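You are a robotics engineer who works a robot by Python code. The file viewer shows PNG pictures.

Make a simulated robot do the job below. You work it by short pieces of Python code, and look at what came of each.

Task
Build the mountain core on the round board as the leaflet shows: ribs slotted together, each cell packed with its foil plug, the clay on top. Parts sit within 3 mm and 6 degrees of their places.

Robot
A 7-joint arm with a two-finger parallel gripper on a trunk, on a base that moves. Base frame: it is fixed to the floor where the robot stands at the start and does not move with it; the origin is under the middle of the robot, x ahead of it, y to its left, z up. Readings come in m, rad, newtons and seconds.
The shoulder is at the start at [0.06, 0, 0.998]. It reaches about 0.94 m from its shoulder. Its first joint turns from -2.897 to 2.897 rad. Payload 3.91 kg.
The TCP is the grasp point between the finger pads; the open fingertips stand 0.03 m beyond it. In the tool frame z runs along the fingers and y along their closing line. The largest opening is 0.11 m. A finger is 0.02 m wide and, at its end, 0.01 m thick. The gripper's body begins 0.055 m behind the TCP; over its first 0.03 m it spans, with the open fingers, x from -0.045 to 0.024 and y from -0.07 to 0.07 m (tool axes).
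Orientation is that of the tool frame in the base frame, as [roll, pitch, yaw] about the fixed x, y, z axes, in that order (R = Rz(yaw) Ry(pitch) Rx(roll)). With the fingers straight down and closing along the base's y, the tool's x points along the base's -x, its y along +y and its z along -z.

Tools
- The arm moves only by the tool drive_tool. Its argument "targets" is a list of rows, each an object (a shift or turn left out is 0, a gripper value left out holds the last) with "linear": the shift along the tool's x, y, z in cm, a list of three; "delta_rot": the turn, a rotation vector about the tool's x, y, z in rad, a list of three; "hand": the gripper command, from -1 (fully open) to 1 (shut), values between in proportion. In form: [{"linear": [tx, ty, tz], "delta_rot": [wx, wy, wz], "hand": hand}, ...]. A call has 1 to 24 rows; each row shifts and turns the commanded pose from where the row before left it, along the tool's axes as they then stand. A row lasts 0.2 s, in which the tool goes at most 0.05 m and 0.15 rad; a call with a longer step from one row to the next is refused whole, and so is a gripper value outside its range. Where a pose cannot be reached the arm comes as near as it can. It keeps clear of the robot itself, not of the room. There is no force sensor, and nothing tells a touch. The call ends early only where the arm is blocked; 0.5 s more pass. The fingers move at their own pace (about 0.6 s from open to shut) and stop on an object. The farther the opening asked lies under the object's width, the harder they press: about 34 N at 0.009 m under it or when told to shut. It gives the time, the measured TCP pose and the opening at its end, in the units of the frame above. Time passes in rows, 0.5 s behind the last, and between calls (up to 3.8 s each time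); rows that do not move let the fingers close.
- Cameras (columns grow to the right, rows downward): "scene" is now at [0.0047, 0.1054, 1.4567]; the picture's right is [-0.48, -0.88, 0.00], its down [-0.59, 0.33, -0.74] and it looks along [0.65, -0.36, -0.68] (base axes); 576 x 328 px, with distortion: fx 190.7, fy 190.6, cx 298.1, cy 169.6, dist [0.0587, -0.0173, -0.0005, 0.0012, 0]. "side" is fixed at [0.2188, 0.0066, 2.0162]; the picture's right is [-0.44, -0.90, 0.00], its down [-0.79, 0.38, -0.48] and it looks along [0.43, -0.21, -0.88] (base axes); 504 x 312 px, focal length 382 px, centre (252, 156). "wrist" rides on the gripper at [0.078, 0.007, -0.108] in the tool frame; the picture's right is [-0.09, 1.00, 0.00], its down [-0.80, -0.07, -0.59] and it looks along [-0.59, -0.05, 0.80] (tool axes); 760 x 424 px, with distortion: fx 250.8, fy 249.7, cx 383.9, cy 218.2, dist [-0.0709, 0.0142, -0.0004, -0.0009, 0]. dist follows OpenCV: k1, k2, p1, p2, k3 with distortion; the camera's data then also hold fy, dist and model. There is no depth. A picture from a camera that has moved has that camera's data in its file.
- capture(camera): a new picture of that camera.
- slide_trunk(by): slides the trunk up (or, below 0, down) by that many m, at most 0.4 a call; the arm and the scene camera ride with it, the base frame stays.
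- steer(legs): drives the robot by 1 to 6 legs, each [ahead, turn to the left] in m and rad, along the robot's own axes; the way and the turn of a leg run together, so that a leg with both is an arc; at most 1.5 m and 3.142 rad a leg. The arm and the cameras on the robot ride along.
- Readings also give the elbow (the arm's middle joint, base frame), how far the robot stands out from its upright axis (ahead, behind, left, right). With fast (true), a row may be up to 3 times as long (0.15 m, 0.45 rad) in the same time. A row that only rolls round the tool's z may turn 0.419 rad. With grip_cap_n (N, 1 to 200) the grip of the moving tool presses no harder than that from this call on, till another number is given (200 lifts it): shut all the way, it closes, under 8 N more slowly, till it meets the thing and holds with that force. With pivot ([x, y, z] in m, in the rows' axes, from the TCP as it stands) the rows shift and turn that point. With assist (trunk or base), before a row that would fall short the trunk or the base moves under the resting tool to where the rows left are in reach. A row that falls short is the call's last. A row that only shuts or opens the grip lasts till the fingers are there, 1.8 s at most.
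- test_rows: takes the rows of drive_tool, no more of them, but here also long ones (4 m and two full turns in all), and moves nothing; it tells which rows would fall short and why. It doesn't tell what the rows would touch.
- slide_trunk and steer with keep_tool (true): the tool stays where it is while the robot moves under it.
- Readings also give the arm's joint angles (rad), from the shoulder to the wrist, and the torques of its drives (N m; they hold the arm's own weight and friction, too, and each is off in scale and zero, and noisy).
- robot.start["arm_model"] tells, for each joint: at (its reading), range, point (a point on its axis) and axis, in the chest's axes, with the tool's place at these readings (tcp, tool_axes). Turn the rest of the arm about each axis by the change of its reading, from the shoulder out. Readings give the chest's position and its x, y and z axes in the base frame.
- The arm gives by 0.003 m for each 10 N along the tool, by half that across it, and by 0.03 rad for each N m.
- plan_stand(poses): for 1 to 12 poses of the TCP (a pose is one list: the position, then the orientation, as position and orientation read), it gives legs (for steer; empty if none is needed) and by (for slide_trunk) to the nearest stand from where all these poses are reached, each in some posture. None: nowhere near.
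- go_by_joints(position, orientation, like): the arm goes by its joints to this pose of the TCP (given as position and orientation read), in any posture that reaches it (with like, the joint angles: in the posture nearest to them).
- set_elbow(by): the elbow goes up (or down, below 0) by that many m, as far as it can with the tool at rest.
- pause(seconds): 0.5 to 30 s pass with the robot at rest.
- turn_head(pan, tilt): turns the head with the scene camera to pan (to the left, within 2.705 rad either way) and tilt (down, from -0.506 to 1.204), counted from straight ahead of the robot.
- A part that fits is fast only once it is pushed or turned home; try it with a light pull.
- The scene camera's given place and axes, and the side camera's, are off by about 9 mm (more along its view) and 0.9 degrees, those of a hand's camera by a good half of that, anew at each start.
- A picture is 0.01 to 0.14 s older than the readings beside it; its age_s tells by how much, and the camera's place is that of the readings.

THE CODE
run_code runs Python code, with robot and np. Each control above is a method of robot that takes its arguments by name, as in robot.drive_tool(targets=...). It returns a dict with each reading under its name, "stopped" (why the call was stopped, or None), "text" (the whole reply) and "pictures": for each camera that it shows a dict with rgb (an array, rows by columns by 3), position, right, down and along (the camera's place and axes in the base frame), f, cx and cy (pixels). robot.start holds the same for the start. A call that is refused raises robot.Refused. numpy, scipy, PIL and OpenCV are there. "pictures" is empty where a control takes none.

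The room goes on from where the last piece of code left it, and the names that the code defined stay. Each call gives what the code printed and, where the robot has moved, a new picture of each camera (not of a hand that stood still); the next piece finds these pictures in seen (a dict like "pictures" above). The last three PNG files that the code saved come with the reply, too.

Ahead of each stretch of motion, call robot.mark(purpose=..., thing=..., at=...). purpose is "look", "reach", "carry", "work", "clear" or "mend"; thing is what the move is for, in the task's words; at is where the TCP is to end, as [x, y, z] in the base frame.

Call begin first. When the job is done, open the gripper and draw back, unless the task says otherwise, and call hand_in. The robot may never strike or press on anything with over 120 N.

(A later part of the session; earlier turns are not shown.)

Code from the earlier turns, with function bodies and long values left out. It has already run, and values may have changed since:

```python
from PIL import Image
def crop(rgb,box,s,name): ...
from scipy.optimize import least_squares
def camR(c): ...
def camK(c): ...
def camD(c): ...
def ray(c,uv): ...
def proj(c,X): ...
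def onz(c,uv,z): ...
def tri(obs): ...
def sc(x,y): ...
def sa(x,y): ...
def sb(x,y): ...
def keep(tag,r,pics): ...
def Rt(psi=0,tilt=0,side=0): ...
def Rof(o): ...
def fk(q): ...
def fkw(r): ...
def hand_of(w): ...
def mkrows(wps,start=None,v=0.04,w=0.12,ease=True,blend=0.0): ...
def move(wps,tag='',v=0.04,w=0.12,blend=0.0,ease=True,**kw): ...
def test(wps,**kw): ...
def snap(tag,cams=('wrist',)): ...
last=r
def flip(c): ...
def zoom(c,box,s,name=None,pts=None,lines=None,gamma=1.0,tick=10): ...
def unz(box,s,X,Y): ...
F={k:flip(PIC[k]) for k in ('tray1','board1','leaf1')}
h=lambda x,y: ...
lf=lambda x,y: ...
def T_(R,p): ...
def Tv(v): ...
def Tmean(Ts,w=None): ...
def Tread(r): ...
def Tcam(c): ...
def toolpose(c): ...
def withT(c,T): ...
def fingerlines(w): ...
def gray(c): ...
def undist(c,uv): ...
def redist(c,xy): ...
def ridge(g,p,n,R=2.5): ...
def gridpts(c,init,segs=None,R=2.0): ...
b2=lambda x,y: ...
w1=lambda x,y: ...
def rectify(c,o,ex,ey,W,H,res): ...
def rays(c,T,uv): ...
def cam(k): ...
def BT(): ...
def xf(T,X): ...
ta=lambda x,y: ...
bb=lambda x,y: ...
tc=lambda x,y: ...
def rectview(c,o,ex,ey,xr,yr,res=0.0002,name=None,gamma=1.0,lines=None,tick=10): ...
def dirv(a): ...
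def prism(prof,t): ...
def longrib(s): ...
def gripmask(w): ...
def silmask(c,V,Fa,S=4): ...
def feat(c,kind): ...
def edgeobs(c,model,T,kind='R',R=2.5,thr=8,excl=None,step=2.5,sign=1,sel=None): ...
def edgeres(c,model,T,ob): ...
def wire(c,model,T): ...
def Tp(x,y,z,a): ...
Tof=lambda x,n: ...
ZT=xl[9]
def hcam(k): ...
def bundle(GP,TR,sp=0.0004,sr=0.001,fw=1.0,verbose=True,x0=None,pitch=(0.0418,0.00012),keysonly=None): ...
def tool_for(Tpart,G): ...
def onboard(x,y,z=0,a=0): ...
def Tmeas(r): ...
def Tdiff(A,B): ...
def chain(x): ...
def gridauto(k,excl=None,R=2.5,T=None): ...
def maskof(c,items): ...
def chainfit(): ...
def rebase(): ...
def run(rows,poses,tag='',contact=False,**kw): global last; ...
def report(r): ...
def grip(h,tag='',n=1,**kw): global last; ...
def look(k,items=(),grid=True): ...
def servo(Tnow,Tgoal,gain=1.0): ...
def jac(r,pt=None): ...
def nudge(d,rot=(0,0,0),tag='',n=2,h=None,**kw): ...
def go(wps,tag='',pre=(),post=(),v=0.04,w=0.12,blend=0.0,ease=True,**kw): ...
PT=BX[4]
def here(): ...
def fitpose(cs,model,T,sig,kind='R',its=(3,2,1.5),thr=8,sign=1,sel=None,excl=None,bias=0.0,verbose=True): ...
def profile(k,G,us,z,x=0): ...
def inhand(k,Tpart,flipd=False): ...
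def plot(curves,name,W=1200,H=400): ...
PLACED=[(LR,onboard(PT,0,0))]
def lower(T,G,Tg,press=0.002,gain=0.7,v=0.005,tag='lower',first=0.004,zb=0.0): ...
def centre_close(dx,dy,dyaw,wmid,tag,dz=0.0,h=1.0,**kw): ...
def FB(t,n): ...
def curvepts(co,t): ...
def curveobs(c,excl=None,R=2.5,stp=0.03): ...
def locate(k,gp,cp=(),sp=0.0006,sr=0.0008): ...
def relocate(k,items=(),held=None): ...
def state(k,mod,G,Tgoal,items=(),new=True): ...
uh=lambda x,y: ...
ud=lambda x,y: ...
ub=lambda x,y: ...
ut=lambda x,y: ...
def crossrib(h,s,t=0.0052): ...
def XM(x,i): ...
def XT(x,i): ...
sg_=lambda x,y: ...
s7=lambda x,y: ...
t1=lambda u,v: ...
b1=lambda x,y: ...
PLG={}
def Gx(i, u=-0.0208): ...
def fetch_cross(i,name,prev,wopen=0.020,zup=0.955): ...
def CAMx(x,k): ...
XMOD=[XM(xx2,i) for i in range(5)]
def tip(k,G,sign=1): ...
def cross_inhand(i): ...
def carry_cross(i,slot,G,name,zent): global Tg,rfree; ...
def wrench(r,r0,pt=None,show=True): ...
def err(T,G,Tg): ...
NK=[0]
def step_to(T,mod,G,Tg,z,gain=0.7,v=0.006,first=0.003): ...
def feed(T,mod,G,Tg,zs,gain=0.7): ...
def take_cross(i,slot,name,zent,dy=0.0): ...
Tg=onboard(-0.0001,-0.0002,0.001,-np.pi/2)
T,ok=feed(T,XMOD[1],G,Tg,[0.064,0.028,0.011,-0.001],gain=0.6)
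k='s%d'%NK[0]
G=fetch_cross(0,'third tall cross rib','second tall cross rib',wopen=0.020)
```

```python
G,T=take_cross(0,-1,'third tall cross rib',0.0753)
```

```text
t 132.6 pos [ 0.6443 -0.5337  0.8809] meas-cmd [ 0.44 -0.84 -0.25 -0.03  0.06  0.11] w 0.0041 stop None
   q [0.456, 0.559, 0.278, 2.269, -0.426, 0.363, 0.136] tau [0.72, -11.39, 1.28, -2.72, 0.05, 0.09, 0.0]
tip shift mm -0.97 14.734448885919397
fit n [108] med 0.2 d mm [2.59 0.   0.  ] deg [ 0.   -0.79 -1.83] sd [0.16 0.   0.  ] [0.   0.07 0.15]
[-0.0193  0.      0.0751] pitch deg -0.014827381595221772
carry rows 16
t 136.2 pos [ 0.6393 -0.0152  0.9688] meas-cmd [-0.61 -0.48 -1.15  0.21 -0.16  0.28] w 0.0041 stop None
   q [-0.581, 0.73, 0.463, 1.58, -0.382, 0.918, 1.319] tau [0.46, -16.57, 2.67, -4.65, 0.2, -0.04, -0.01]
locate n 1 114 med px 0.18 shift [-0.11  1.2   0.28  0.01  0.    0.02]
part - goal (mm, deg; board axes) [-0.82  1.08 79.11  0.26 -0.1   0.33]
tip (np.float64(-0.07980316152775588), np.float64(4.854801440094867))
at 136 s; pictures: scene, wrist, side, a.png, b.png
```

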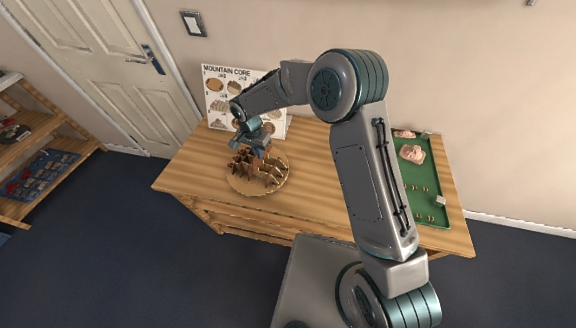

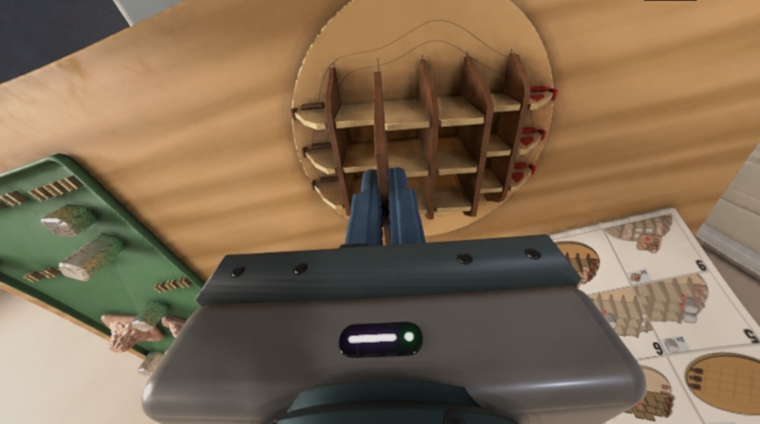

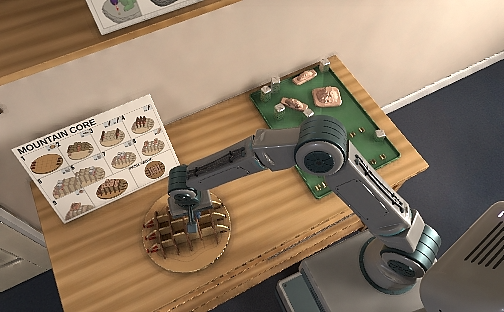

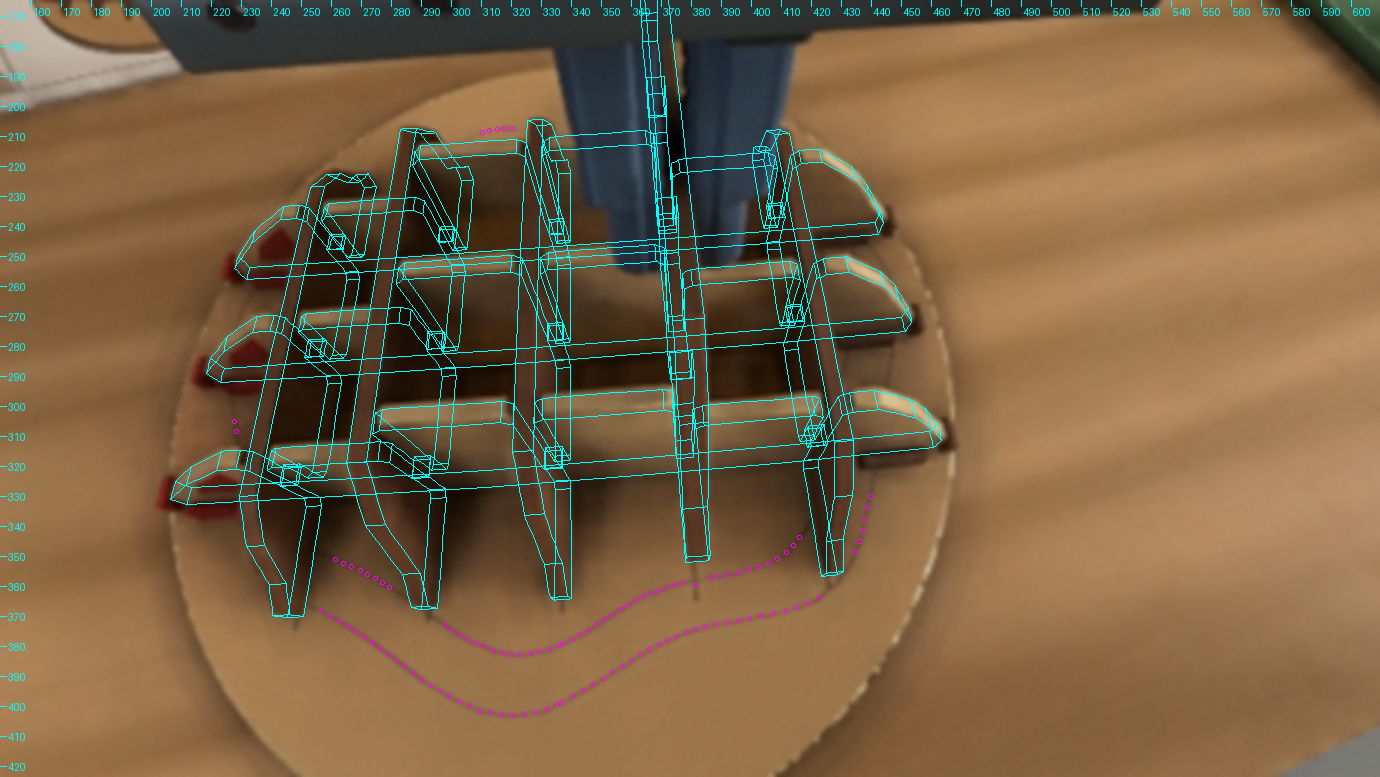

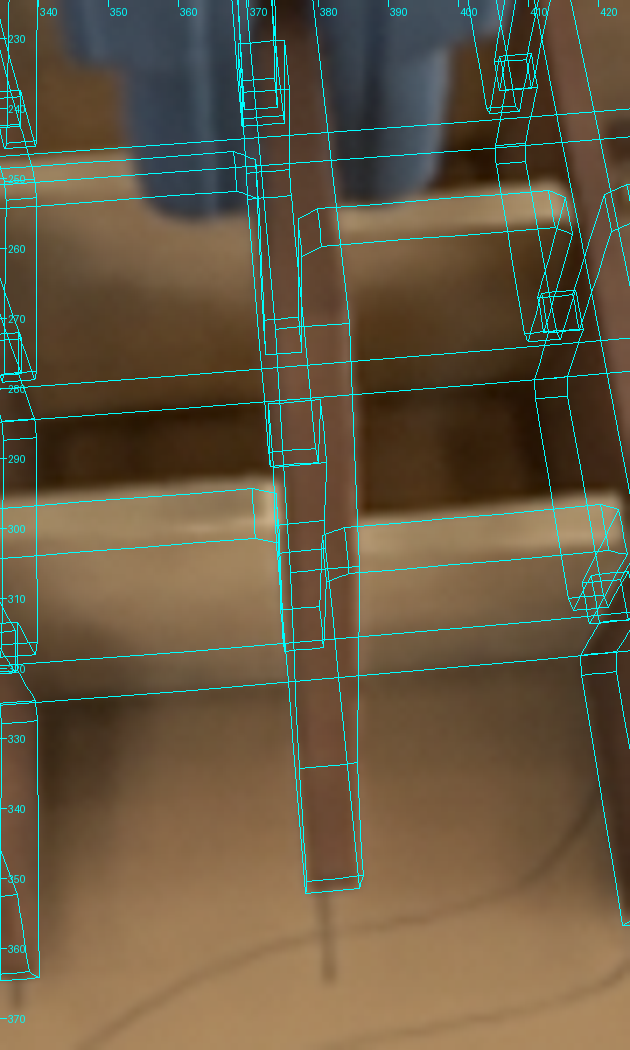

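```python
Tg=onboard(-0.0001,-PT-0.0006,0.001,-np.pi/2)
T,ok=feed(T,XMOD[0],G,Tg,[0.064,0.028,0.011,-0.001],gain=0.65)
k='s%d'%NK[0];zoom(hcam(k),(150,165,610,424),3,'a.png',lines=wire(hcam(k),XMOD[0],G))
```

```text
down rows 5
t 137.5 pos [ 0.6402 -0.0142  0.9568] meas-cmd [ 0.14  0.27  0.59 -0.21  0.22 -0.03] w 0.0041 stop None
   q [-0.588, 0.756, 0.449, 1.578, -0.387, 0.906, 1.326] tau [0.13, -16.35, 2.51, -5.28, 0.01, 0.08, 0.07]
locate n 1 110 med px 0.18 shift [ 0.21 -0.19 -0.55 -0.01 -0.    0.02]
part - goal (mm, deg; board axes) [ 0.14 -0.36 64.63 -0.38  0.22 -0.19]
force on tool (board axes) [-0.24 -0.37 -0.24  0.25  0.15  0.07]
down rows 6
t 139.1 pos [ 0.6398 -0.0158  0.9195] meas-cmd [-0.57 -0.14  1.06  0.4  -0.16  0.12] w 0.0041 stop None
   q [-0.606, 0.801, 0.421, 1.606, -0.412, 0.815, 1.344] tau [0.87, -15.99, 1.93, -4.23, -0.06, 0.22, 0.05]
locate n 0 102 med px 0.19 shift [-0.22 -0.28 -0.03 -0.01  0.    0.02]
part - goal (mm, deg; board axes) [-0.17 -0.05 28.62  0.43 -0.15  0.03]
force on tool (board axes) [-0.6   0.88  1.    0.08  0.15  0.03]
down rows 4
t 140.3 pos [ 0.6406 -0.0156  0.9001] meas-cmd [ 0.31 -0.8  -0.69 -0.07  0.14  0.11] w 0.0041 stop None
   q [-0.616, 0.838, 0.405, 1.595, -0.419, 0.803, 1.347] tau [0.18, -16.55, 2.37, -4.94, 0.11, 0.18, 0.04]
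locate n 0 104 med px 0.26 shift [-0.36  0.38  0.5   0.    0.    0.05]
part - goal (mm, deg; board axes) [ 0.18 -0.4   9.85 -0.3   0.18  0.03]
force on tool (board axes) [ 0.03  0.2  -0.49  0.17  0.09  0.03]
down rows 2
t 141.1 pos [ 0.6394 -0.0155  0.8921] meas-cmd [-0.29 -0.55  1.66  0.02  0.2   0.25] w 0.0041 stop None
   q [-0.621, 0.853, 0.398, 1.597, -0.426, 0.782, 1.349] tau [1.31, -16.91, 1.83, -4.11, -0.22, 0.19, 0.12]
locate n 0 103 med px 0.2 shift [ 0.22 -0.5  -0.15 -0.01 -0.    0.01]
part - goal (mm, deg; board axes) [ 0.23 -0.44  0.43 -0.09  0.12  0.11]
force on tool (board axes) [-0.94  1.36 -0.01 -0.01  0.28  0.07]
at 141 s; pictures: scene, wrist, side, a.png
```

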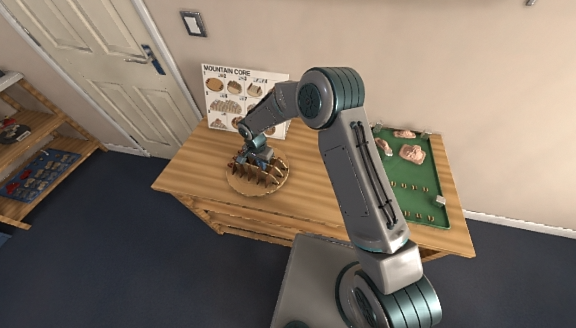

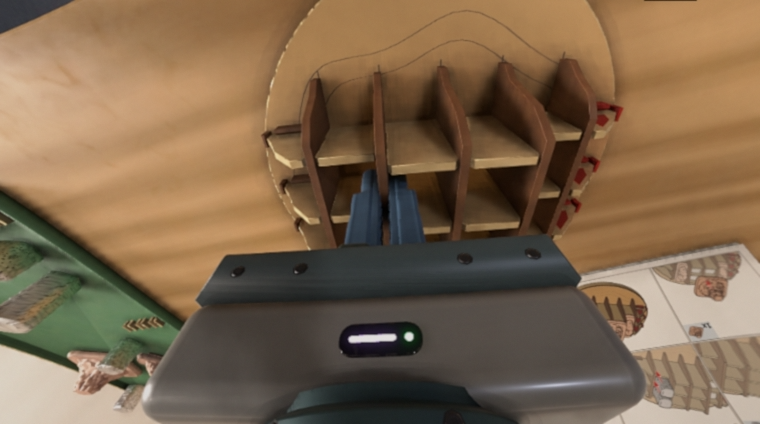

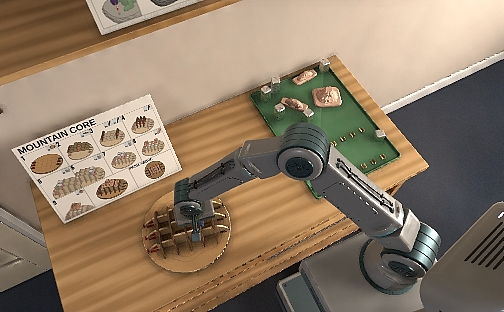

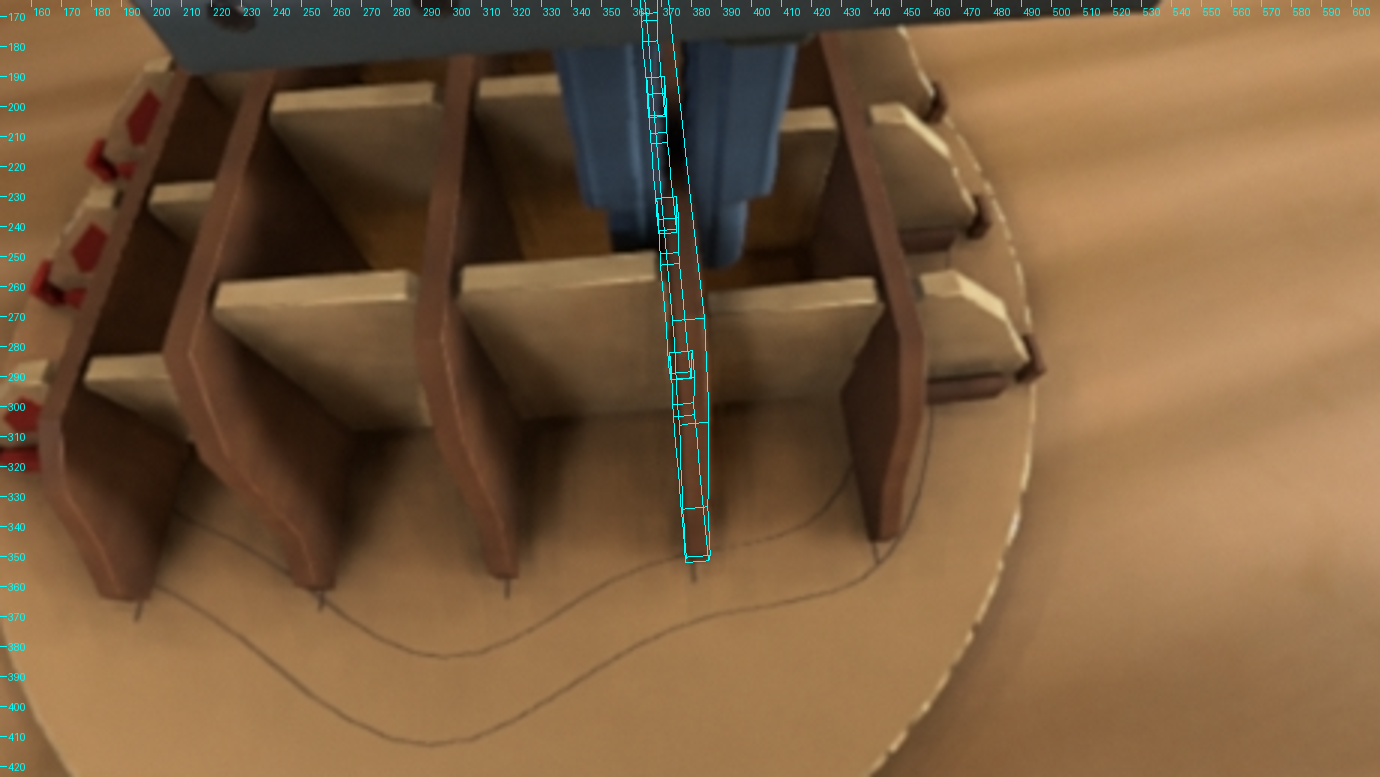

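```python
PLACED.append((XMOD[0],onboard(0.0001,-PT-0.0008,0,-np.pi/2)))
def tiles(items,name,s=8,half=32,gamma=0.7,cols=3):
    ims=[]
    for it in items:
        c,X=it[0],it[1];u,v=proj(c,X)[0]
        im=zoom(c,(int(u-half),int(v-half),int(u+half),int(v+half)),s,gamma=gamma,lines=it[2] if len(it)>2 else None);ims.append(im)
    w=2*half*s;rows=(len(ims)+cols-1)//cols;im=Image.new('RGB',(w*min(cols,len(ims)),w*rows))
    for i,a in enumerate(ims): im.paste(a,(w*(i%cols),w*(i//cols)))
    im.save(name)
dz=np.array([0,0,0.015])
tiles([(cam(k),PLG['p7']-dz) for k in('dX0','dX1','dX2','tray1','pX0_1','pX3_1')],'a.png',s=7,half=38)
tiles([(cam(k),PLG['p8']-dz) for k in('dX3','dX2','dX1','dX0','tray1','W1')],'b.png',s=7,half=38)
```

```text
at 141 s; pictures: a.png, b.png
```

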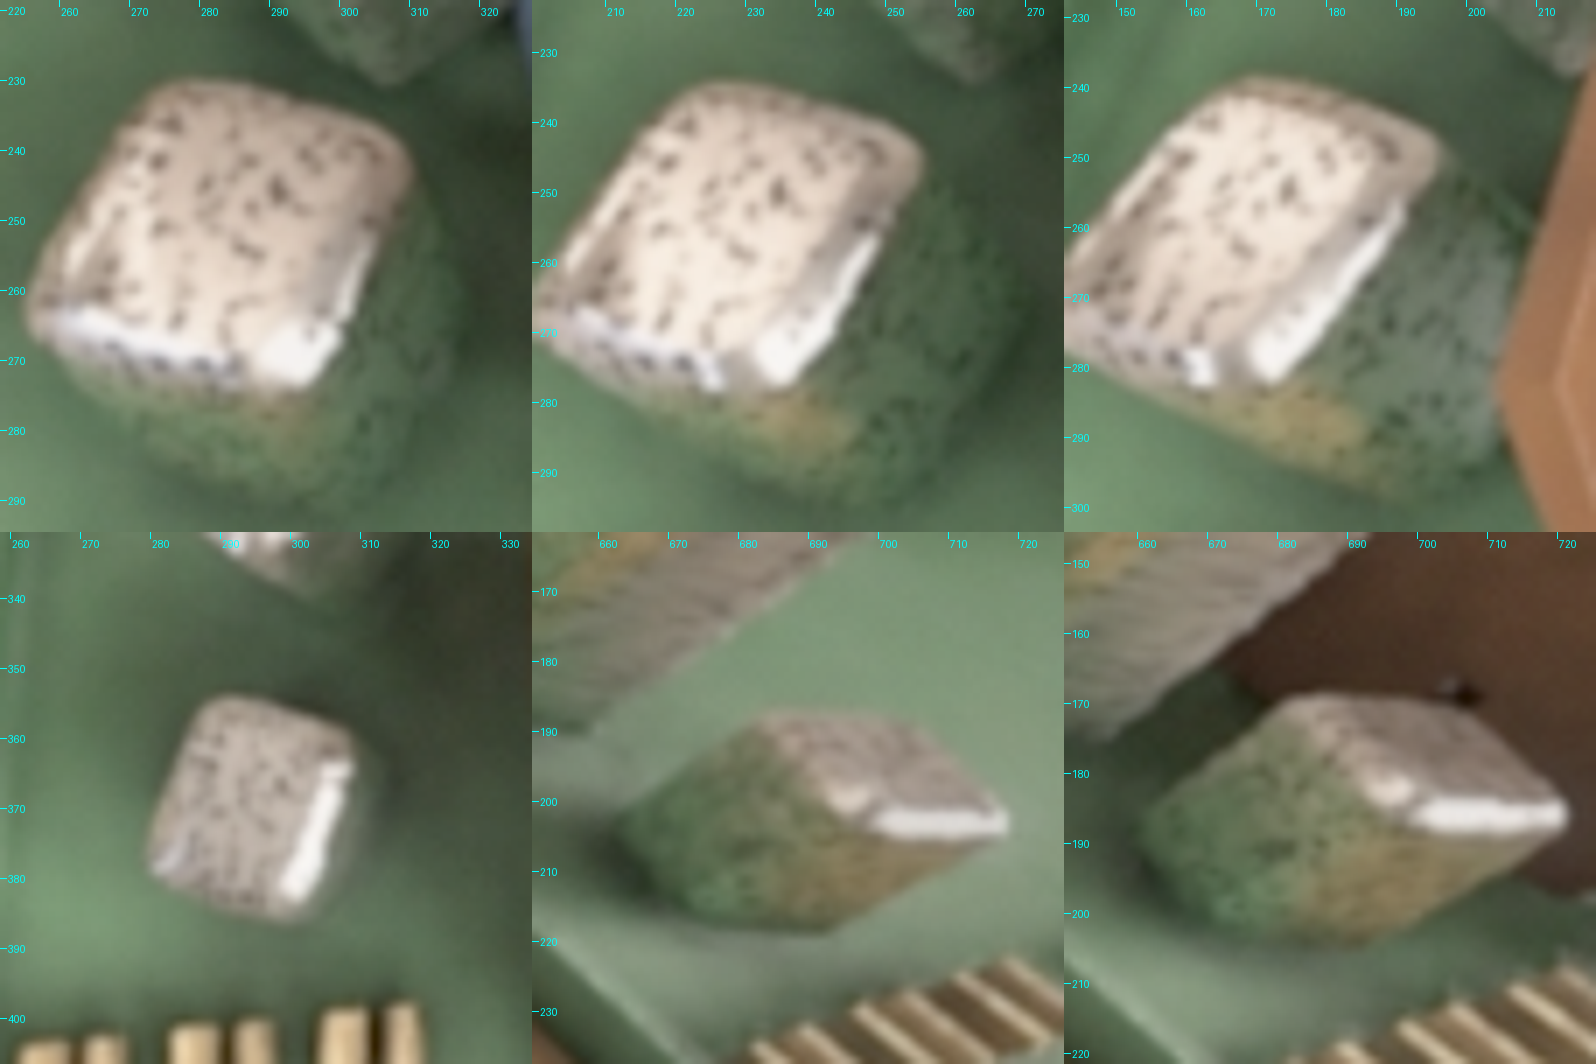

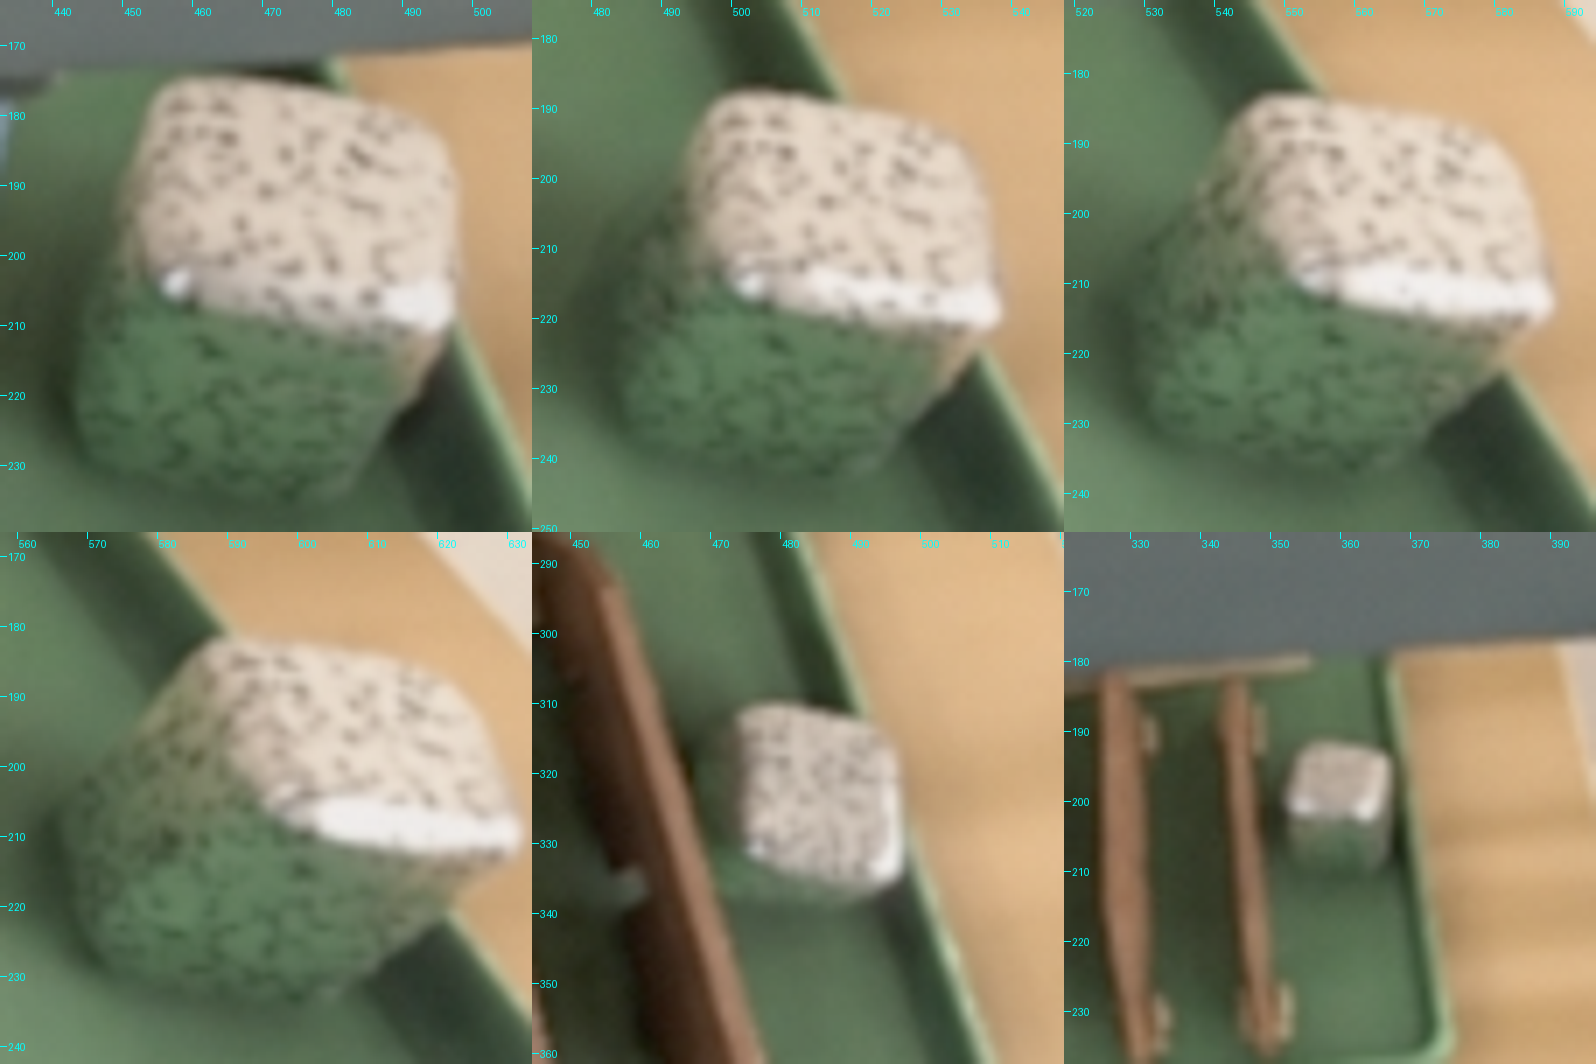

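```python
def ring(a,b,r,z,n=3):
    o=[]
    for k,(sx,sy) in enumerate(((1,1),(-1,1),(-1,-1),(1,-1))):
        for t in np.linspace(0,np.pi/2,n): o.append((sx*(a-r)+r*np.cos(t+k*np.pi/2),sy*(b-r)+r*np.sin(t+k*np.pi/2),z))
    return o
def loft(rings):
    n=len(rings[0]);V=np.array(sum(rings,[]));m=len(rings)
    E=[(j*n+i,j*n+(i+1)%n) for j in range(m) for i in range(n)]+[(j*n+i,(j+1)*n+i) for j in range(m-1) for i in range(n)]
    Fa=[list(range(n)),list(range((m-1)*n,m*n))]+[[j*n+i,j*n+(i+1)%n,(j+1)*n+(i+1)%n,(j+1)*n+i] for j in range(m-1) for i in range(n)]
    return V,E,Fa
def cap(h,a=0.016,r=0.006,b=0.003): return loft([ring(a,a,r,h-b),ring(a-b*0.8,a-b*0.8,max(r-b*0.8,0.001),h)])
def plugm(h,a=0.016,r=0.006,b=0.003): return loft([ring(a-0.003,a-0.003,r-0.002,0),ring(a,a,r,0.006),ring(a,a,r,h-b),ring(a-b*0.8,a-b*0.8,max(r-b*0.8,0.001),h)])
_feat=feat
def feat(c,kind):
    if kind=='B': return c['rgb'][...,2].astype(float)
    return _feat(c,kind)
def fitcaps(views,init,a0=(0.016,0.006,0.003),sa=(0.002,0.002,0.001),its=(4,3,2),sh=0.003):
    ns=list(views);x=np.r_[a0,np.concatenate([init[n] for n in ns])];x0=x.copy();sg=np.r_[sa,[0.004,0.004,0.3,sh]*len(ns)]
    M=lambda x,i:cap(x[6+4*i],*x[:3]);Tt=lambda x,i:Tp(x[3+4*i],x[4+4*i],ZT,x[5+4*i]);CC={k:cam(k) for n in ns for k in views[n]}
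    for R in its:
        OB={(i,k):edgeobs(CC[k],M(x,i),Tt(x,i),kind='B',R=R,thr=6,step=1.5) for i,n in enumerate(ns) for k in views[n]}
        f=lambda x:np.concatenate([edgeres(CC[k],M(x,i),Tt(x,i),ob)/0.7 for (i,k),ob in OB.items()]+[(x-x0)/sg])
        s=least_squares(f,x,x_scale=sg,loss='soft_l1');x=s.x
    print('a,r,b',x[:3],'med',np.median(abs(s.fun))*.7)
    out={n:x[3+4*i:7+4*i] for i,n in enumerate(ns)}
    for i,n in enumerate(ns): print(n,out[n],'deg',round(np.degrees(out[n][2]),1),[len(OB[i,k]) for k in views[n]])
    return out,x[:3]
PP,PA=fitcaps({'p7':['dX0','dX1','dX2','tray1','pX0_1'],'p8':['dX3','dX2','dX1','dX0','tray1','W1']},{'p7':[0.647,-0.4716,-0.33,0.036],'p8':[0.6805,-0.7358,-0.28,0.036]})
def PTf(n): return Tp(PP[n][0],PP[n][1],ZT,PP[n][2])
tiles([(cam(k),PLG['p7']-dz,wire(cam(k),plugm(PP['p7'][3],*PA),PTf('p7'))) for k in('dX0','dX1','dX2','tray1','pX0_1','pX3_1')],'a.png',s=7,half=38)
tiles([(cam(k),PLG['p8']-dz,wire(cam(k),plugm(PP['p8'][3],*PA),PTf('p8'))) for k in('dX3','dX2','dX1','dX0','tray1','W1')],'b.png',s=7,half=38)
```

```text
a,r,b [0.0155 0.0058 0.0029] med 0.4310900497641777
p7 [ 0.6459 -0.4708 -0.3153  0.0375] deg -18.1 [77, 93, 79, 44, 30]
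p8 [ 0.6787 -0.7337 -0.2813  0.0377] deg -16.1 [50, 85, 77, 67, 37, 18]
at 141 s; pictures: a.png, b.png
```

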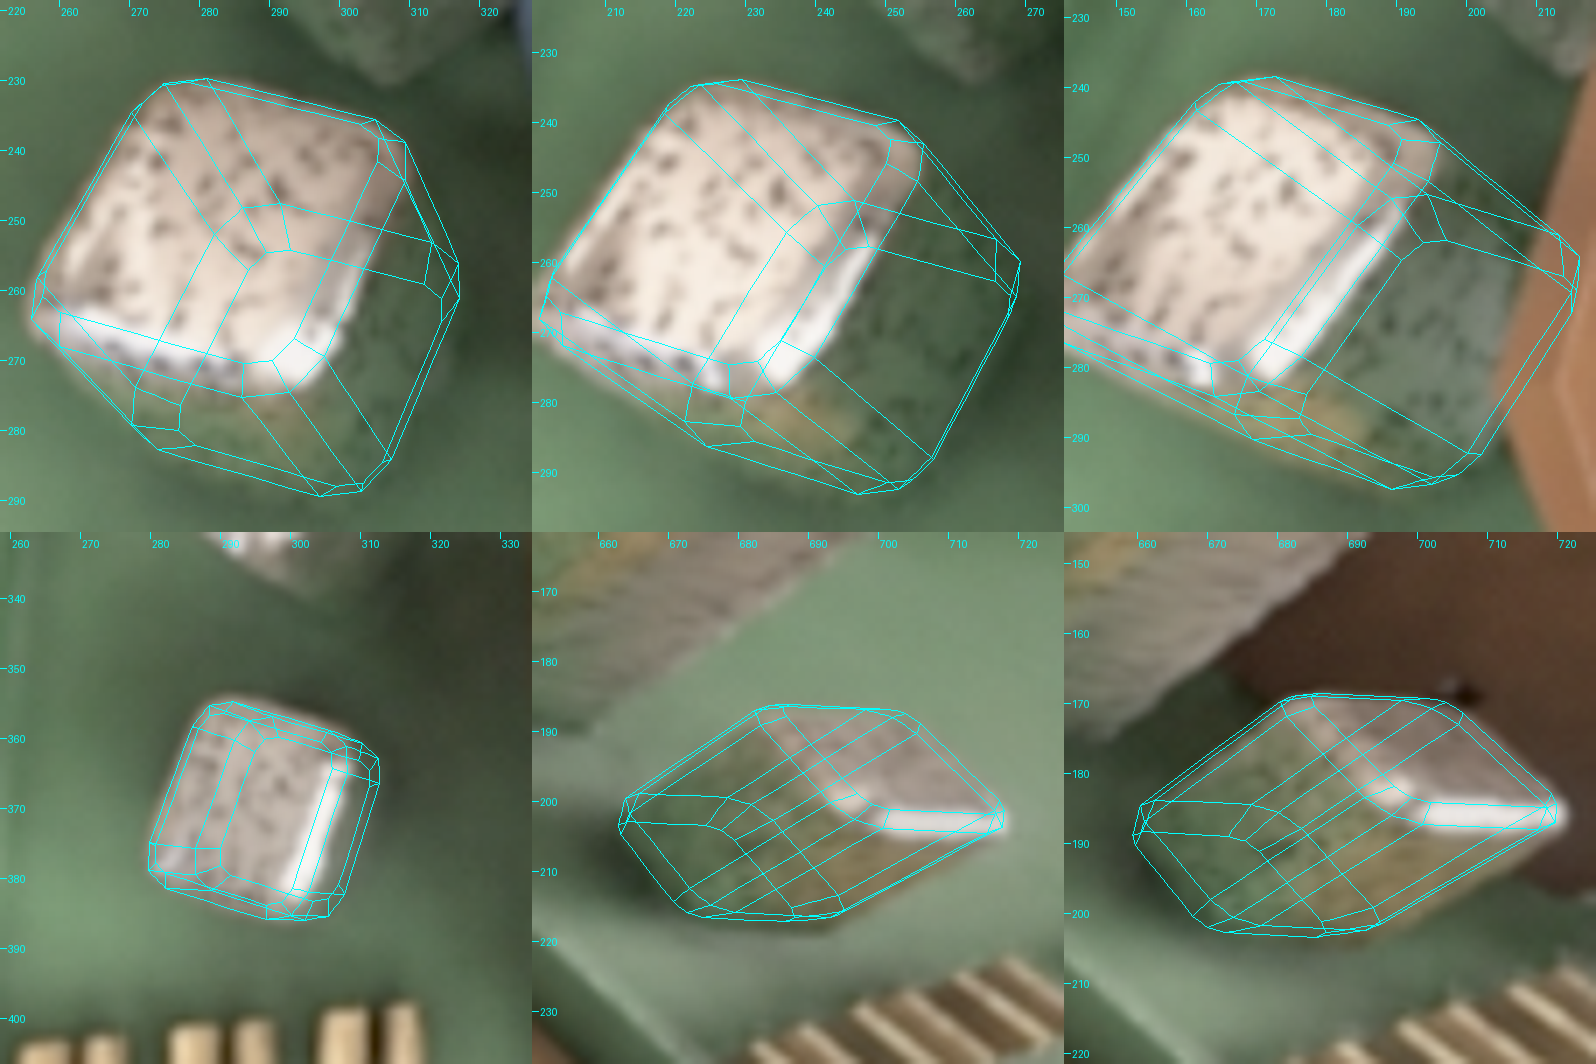

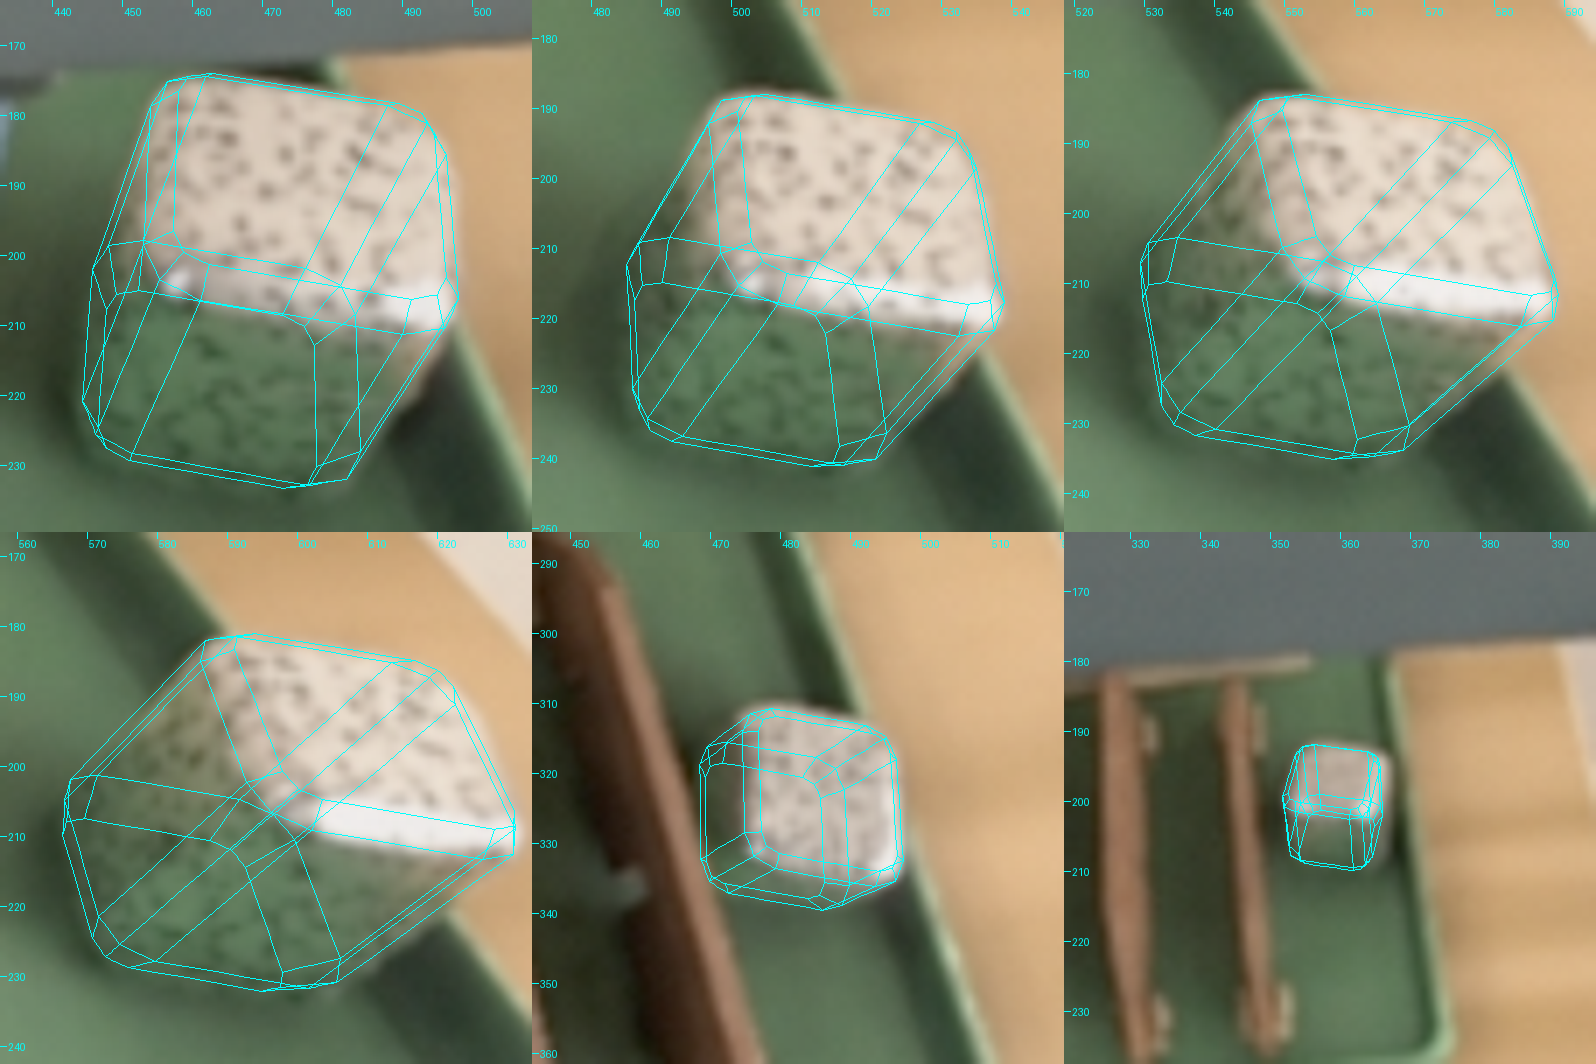

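```python
ZB=0.0012
def Rpsi(psi,tilt=0.0): return Rt(psi,tilt)
def plug_pose(n,psi,tilt=0.0,d=0.0085):
    R=Rt(psi,tilt);tipp=np.array([PP[n][0],PP[n][1],ZT+PP[n][3]-d]);return tipp-R[:,2]*0.030,R
def plugfit(k,n,G,sig=(.003,.003,0,0,0,.05),its=(4,2.5,2)):
    m=cap(PP[n][3],*PA);G=fitpose([hcam(k)],m,G,sig,kind='B',thr=6,its=its);return G
def showplug(k,n,G,name='a.png',extra=()):
    zoom(F[k],(290,165,470,320),7,name,lines=wire(hcam(k),plugm(PP[n][3],*PA),G)+list(extra),gamma=0.7)
def describe(G,h):
    top=xf(G,[0,0,h]);ex=G[:3,:3];a=[np.degrees(np.arcsin(ex[1,i])) for i in(0,1)];a=min(a,key=abs)
    print('plug top in tool mm',np.round(top*1e3,1),'face angle',round(a,1))
def release(prev,wopen,zup):
    p0=here();robot.mark(purpose='clear',thing=prev,at=[float(p0[0]),float(p0[1]),zup])
    nudge([0,0,1],tag='open',n=2,h=hand_of(wopen),contact=True)
def reach_plug(n,name,psi,tilt=0.0,zup=0.955,wopen=0.046,d=0.0085,via=()):
    p0=here();pg,Rg=plug_pose(n,psi,tilt,d)
    robot.mark(purpose='reach',thing=name,at=[float(a) for a in pg])
    zt=max(zup,pg[2]+0.03)
    go([([p0[0],p0[1],zup],None,None)]+list(via)+[([pg[0],pg[1],zt],Rg,hand_of(wopen)),(pg+[0,0,0.02],Rg,None),(pg,Rg,None)],'to '+n,v=[0.035]+[0.048]*len(via)+[0.048,0.035,0.018],w=0.14,blend=0.5)
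    k='d'+n;F[k]=flip(snap(k));G=plugfit(k,n,np.linalg.inv(toolpose(F[k]))@PTf(n));describe(G,PP[n][3]);showplug(k,n,G);return G
release('third tall cross rib',0.020,0.955)
G=reach_plug('p7','first short foil plug',PP['p7'][2])
```

```text
t 142.2 pos [ 0.6406 -0.0158  0.8919] meas-cmd [ 0.3  -1.1   0.53  0.01  0.25  0.19] w 0.0198 stop None
   q [-0.62, 0.852, 0.398, 1.599, -0.424, 0.782, 1.347] tau [0.32, -16.95, 2.26, -4.32, 0.06, 0.07, 0.02]
to p7 rows 16
t 145.8 pos [ 0.6465 -0.4722  0.8652] meas-cmd [ 0.63 -1.71  0.32  0.02  0.01  0.21] w 0.0452 stop None
   q [0.253, 0.588, 0.232, 2.29, -0.44, 0.304, 0.653] tau [-0.02, -12.41, 0.82, -2.27, -0.02, -0.04, 0.05]
fit n [61] med 0.44 d mm [-0.07  0.55  0.  ] deg [ 0.   0.  -1.5] sd [0.09 0.12 0.  ] [0.   0.   0.75]
plug top in tool mm [ 1.3  1.7 21.6] face angle -1.8
at 146 s; pictures: scene, wrist, side, a.png
```

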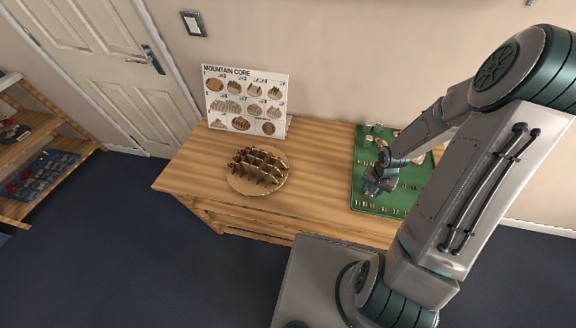

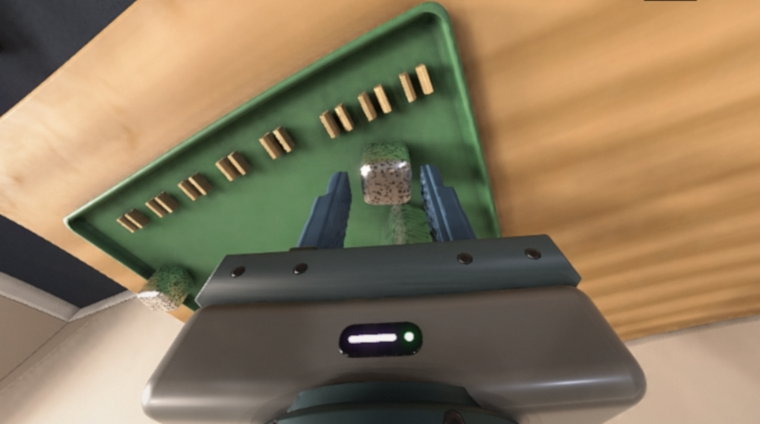

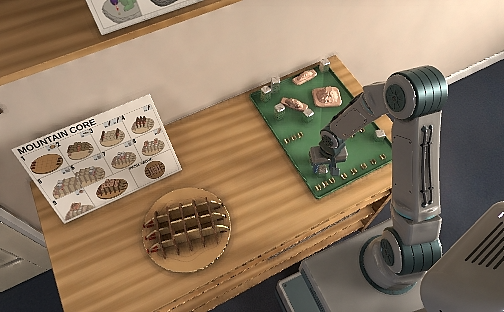

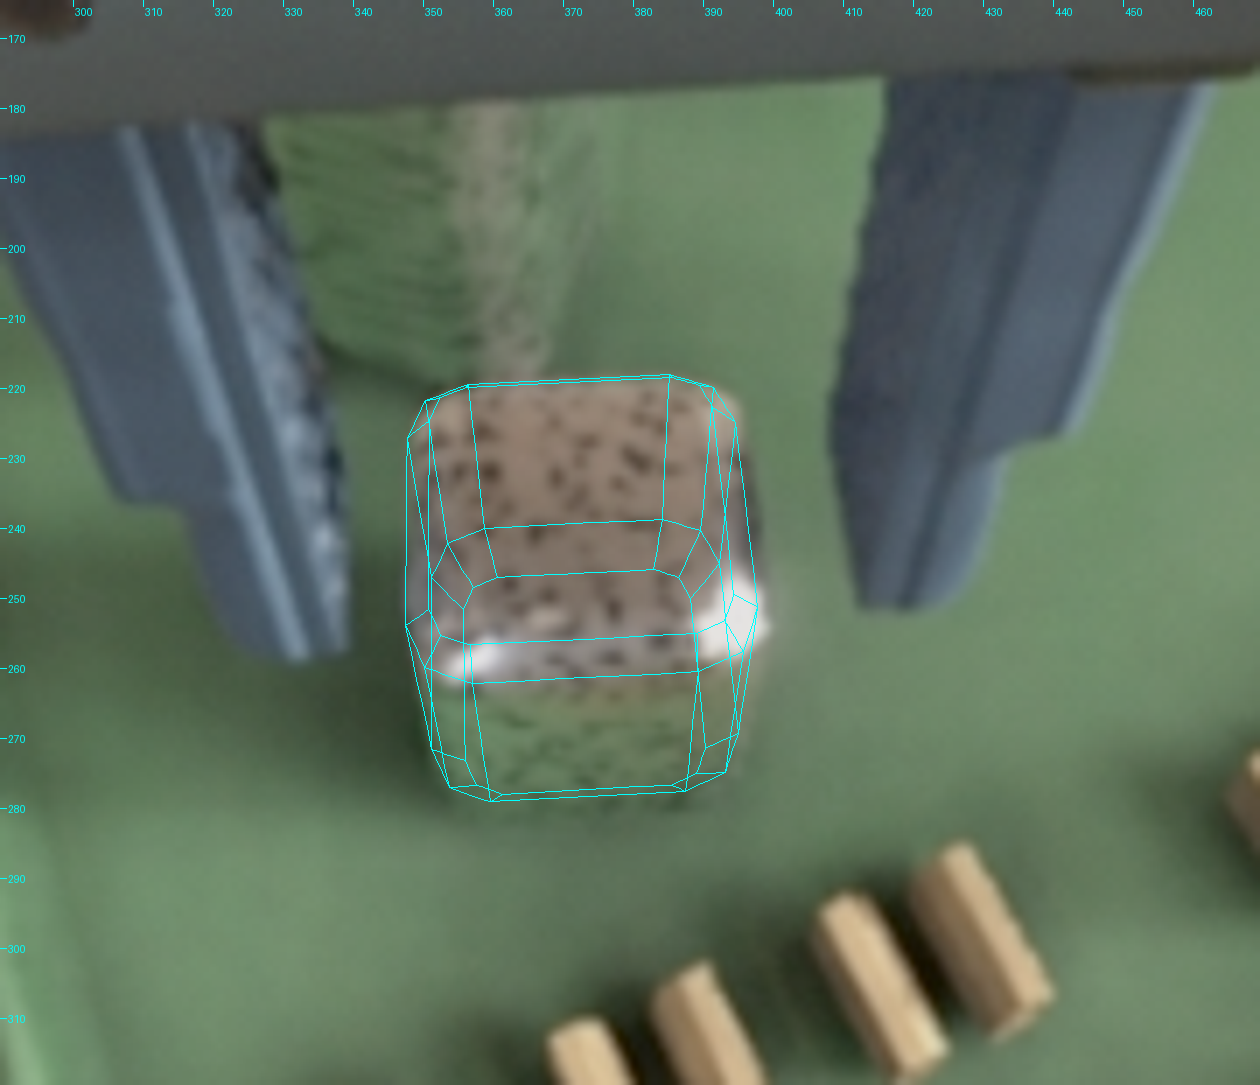

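```python
def square(G,h):
    """the pads centre the plug and square it to the closing line"""
    Rm=G[:3,:3];i=int(np.argmax(abs(Rm[1,:2])));a=np.array([0,np.sign(Rm[1,i]),0.]);ez=Rm[:,2].copy();ez[1]=0;ez/=np.linalg.norm(ez)
    Rn=np.c_[a,np.cross(ez,a),ez] if i==0 else np.c_[np.cross(a,ez),a,ez]
    top=xf(G,[0,0,h]);top[1]=0;return T_(Rn,top-ez*h)
def pinch(n,G,dy=0.0,dyaw=0.0,dx=0.0,dz=0.0,cap_n=12):
    Tw=toolpose(F['d'+n])@G
    if abs(dy)>0.0005 or abs(dyaw)>0.02 or abs(dx)>0.0005 or abs(dz)>0.0005: centre_close(dx,dy,dyaw,0.041,'pinch',dz=dz,grip_cap_n=cap_n)
    else: grip(1.0,'pinch',grip_cap_n=cap_n)
    k='g'+n;F[k]=flip(snap(k));G=square(np.linalg.inv(toolpose(F[k]))@Tw,PP[n][3])
    G2=plugfit(k,n,G,sig=(.002,.002,0,0,0,0),its=(2.5,2));describe(G2,PP[n][3]);showplug(k,n,G);return G
G=pinch('p7',G);describe(G,PP['p7'][3])
```

```text
t 147.3 pos [ 0.6466 -0.472   0.8649] meas-cmd [ 0.66 -1.66  0.12 -0.01  0.02  0.19] w 0.0318 stop None
   q [0.251, 0.588, 0.23, 2.29, -0.44, 0.304, 0.654] tau [0.44, -11.95, 1.11, -2.28, 0.05, 0.03, 0.0]
fit n [38] med 0.35 d mm [-0.06  0.59  0.  ] deg [0. 0. 0.] sd [0.09 0.45 0.  ] [0. 0. 0.]
plug top in tool mm [ 1.4  0.6 21.4] face angle 0.0
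plug top in tool mm [ 1.3  0.  21.4] face angle 0.0
at 147 s; pictures: scene, wrist, side, a.png
```

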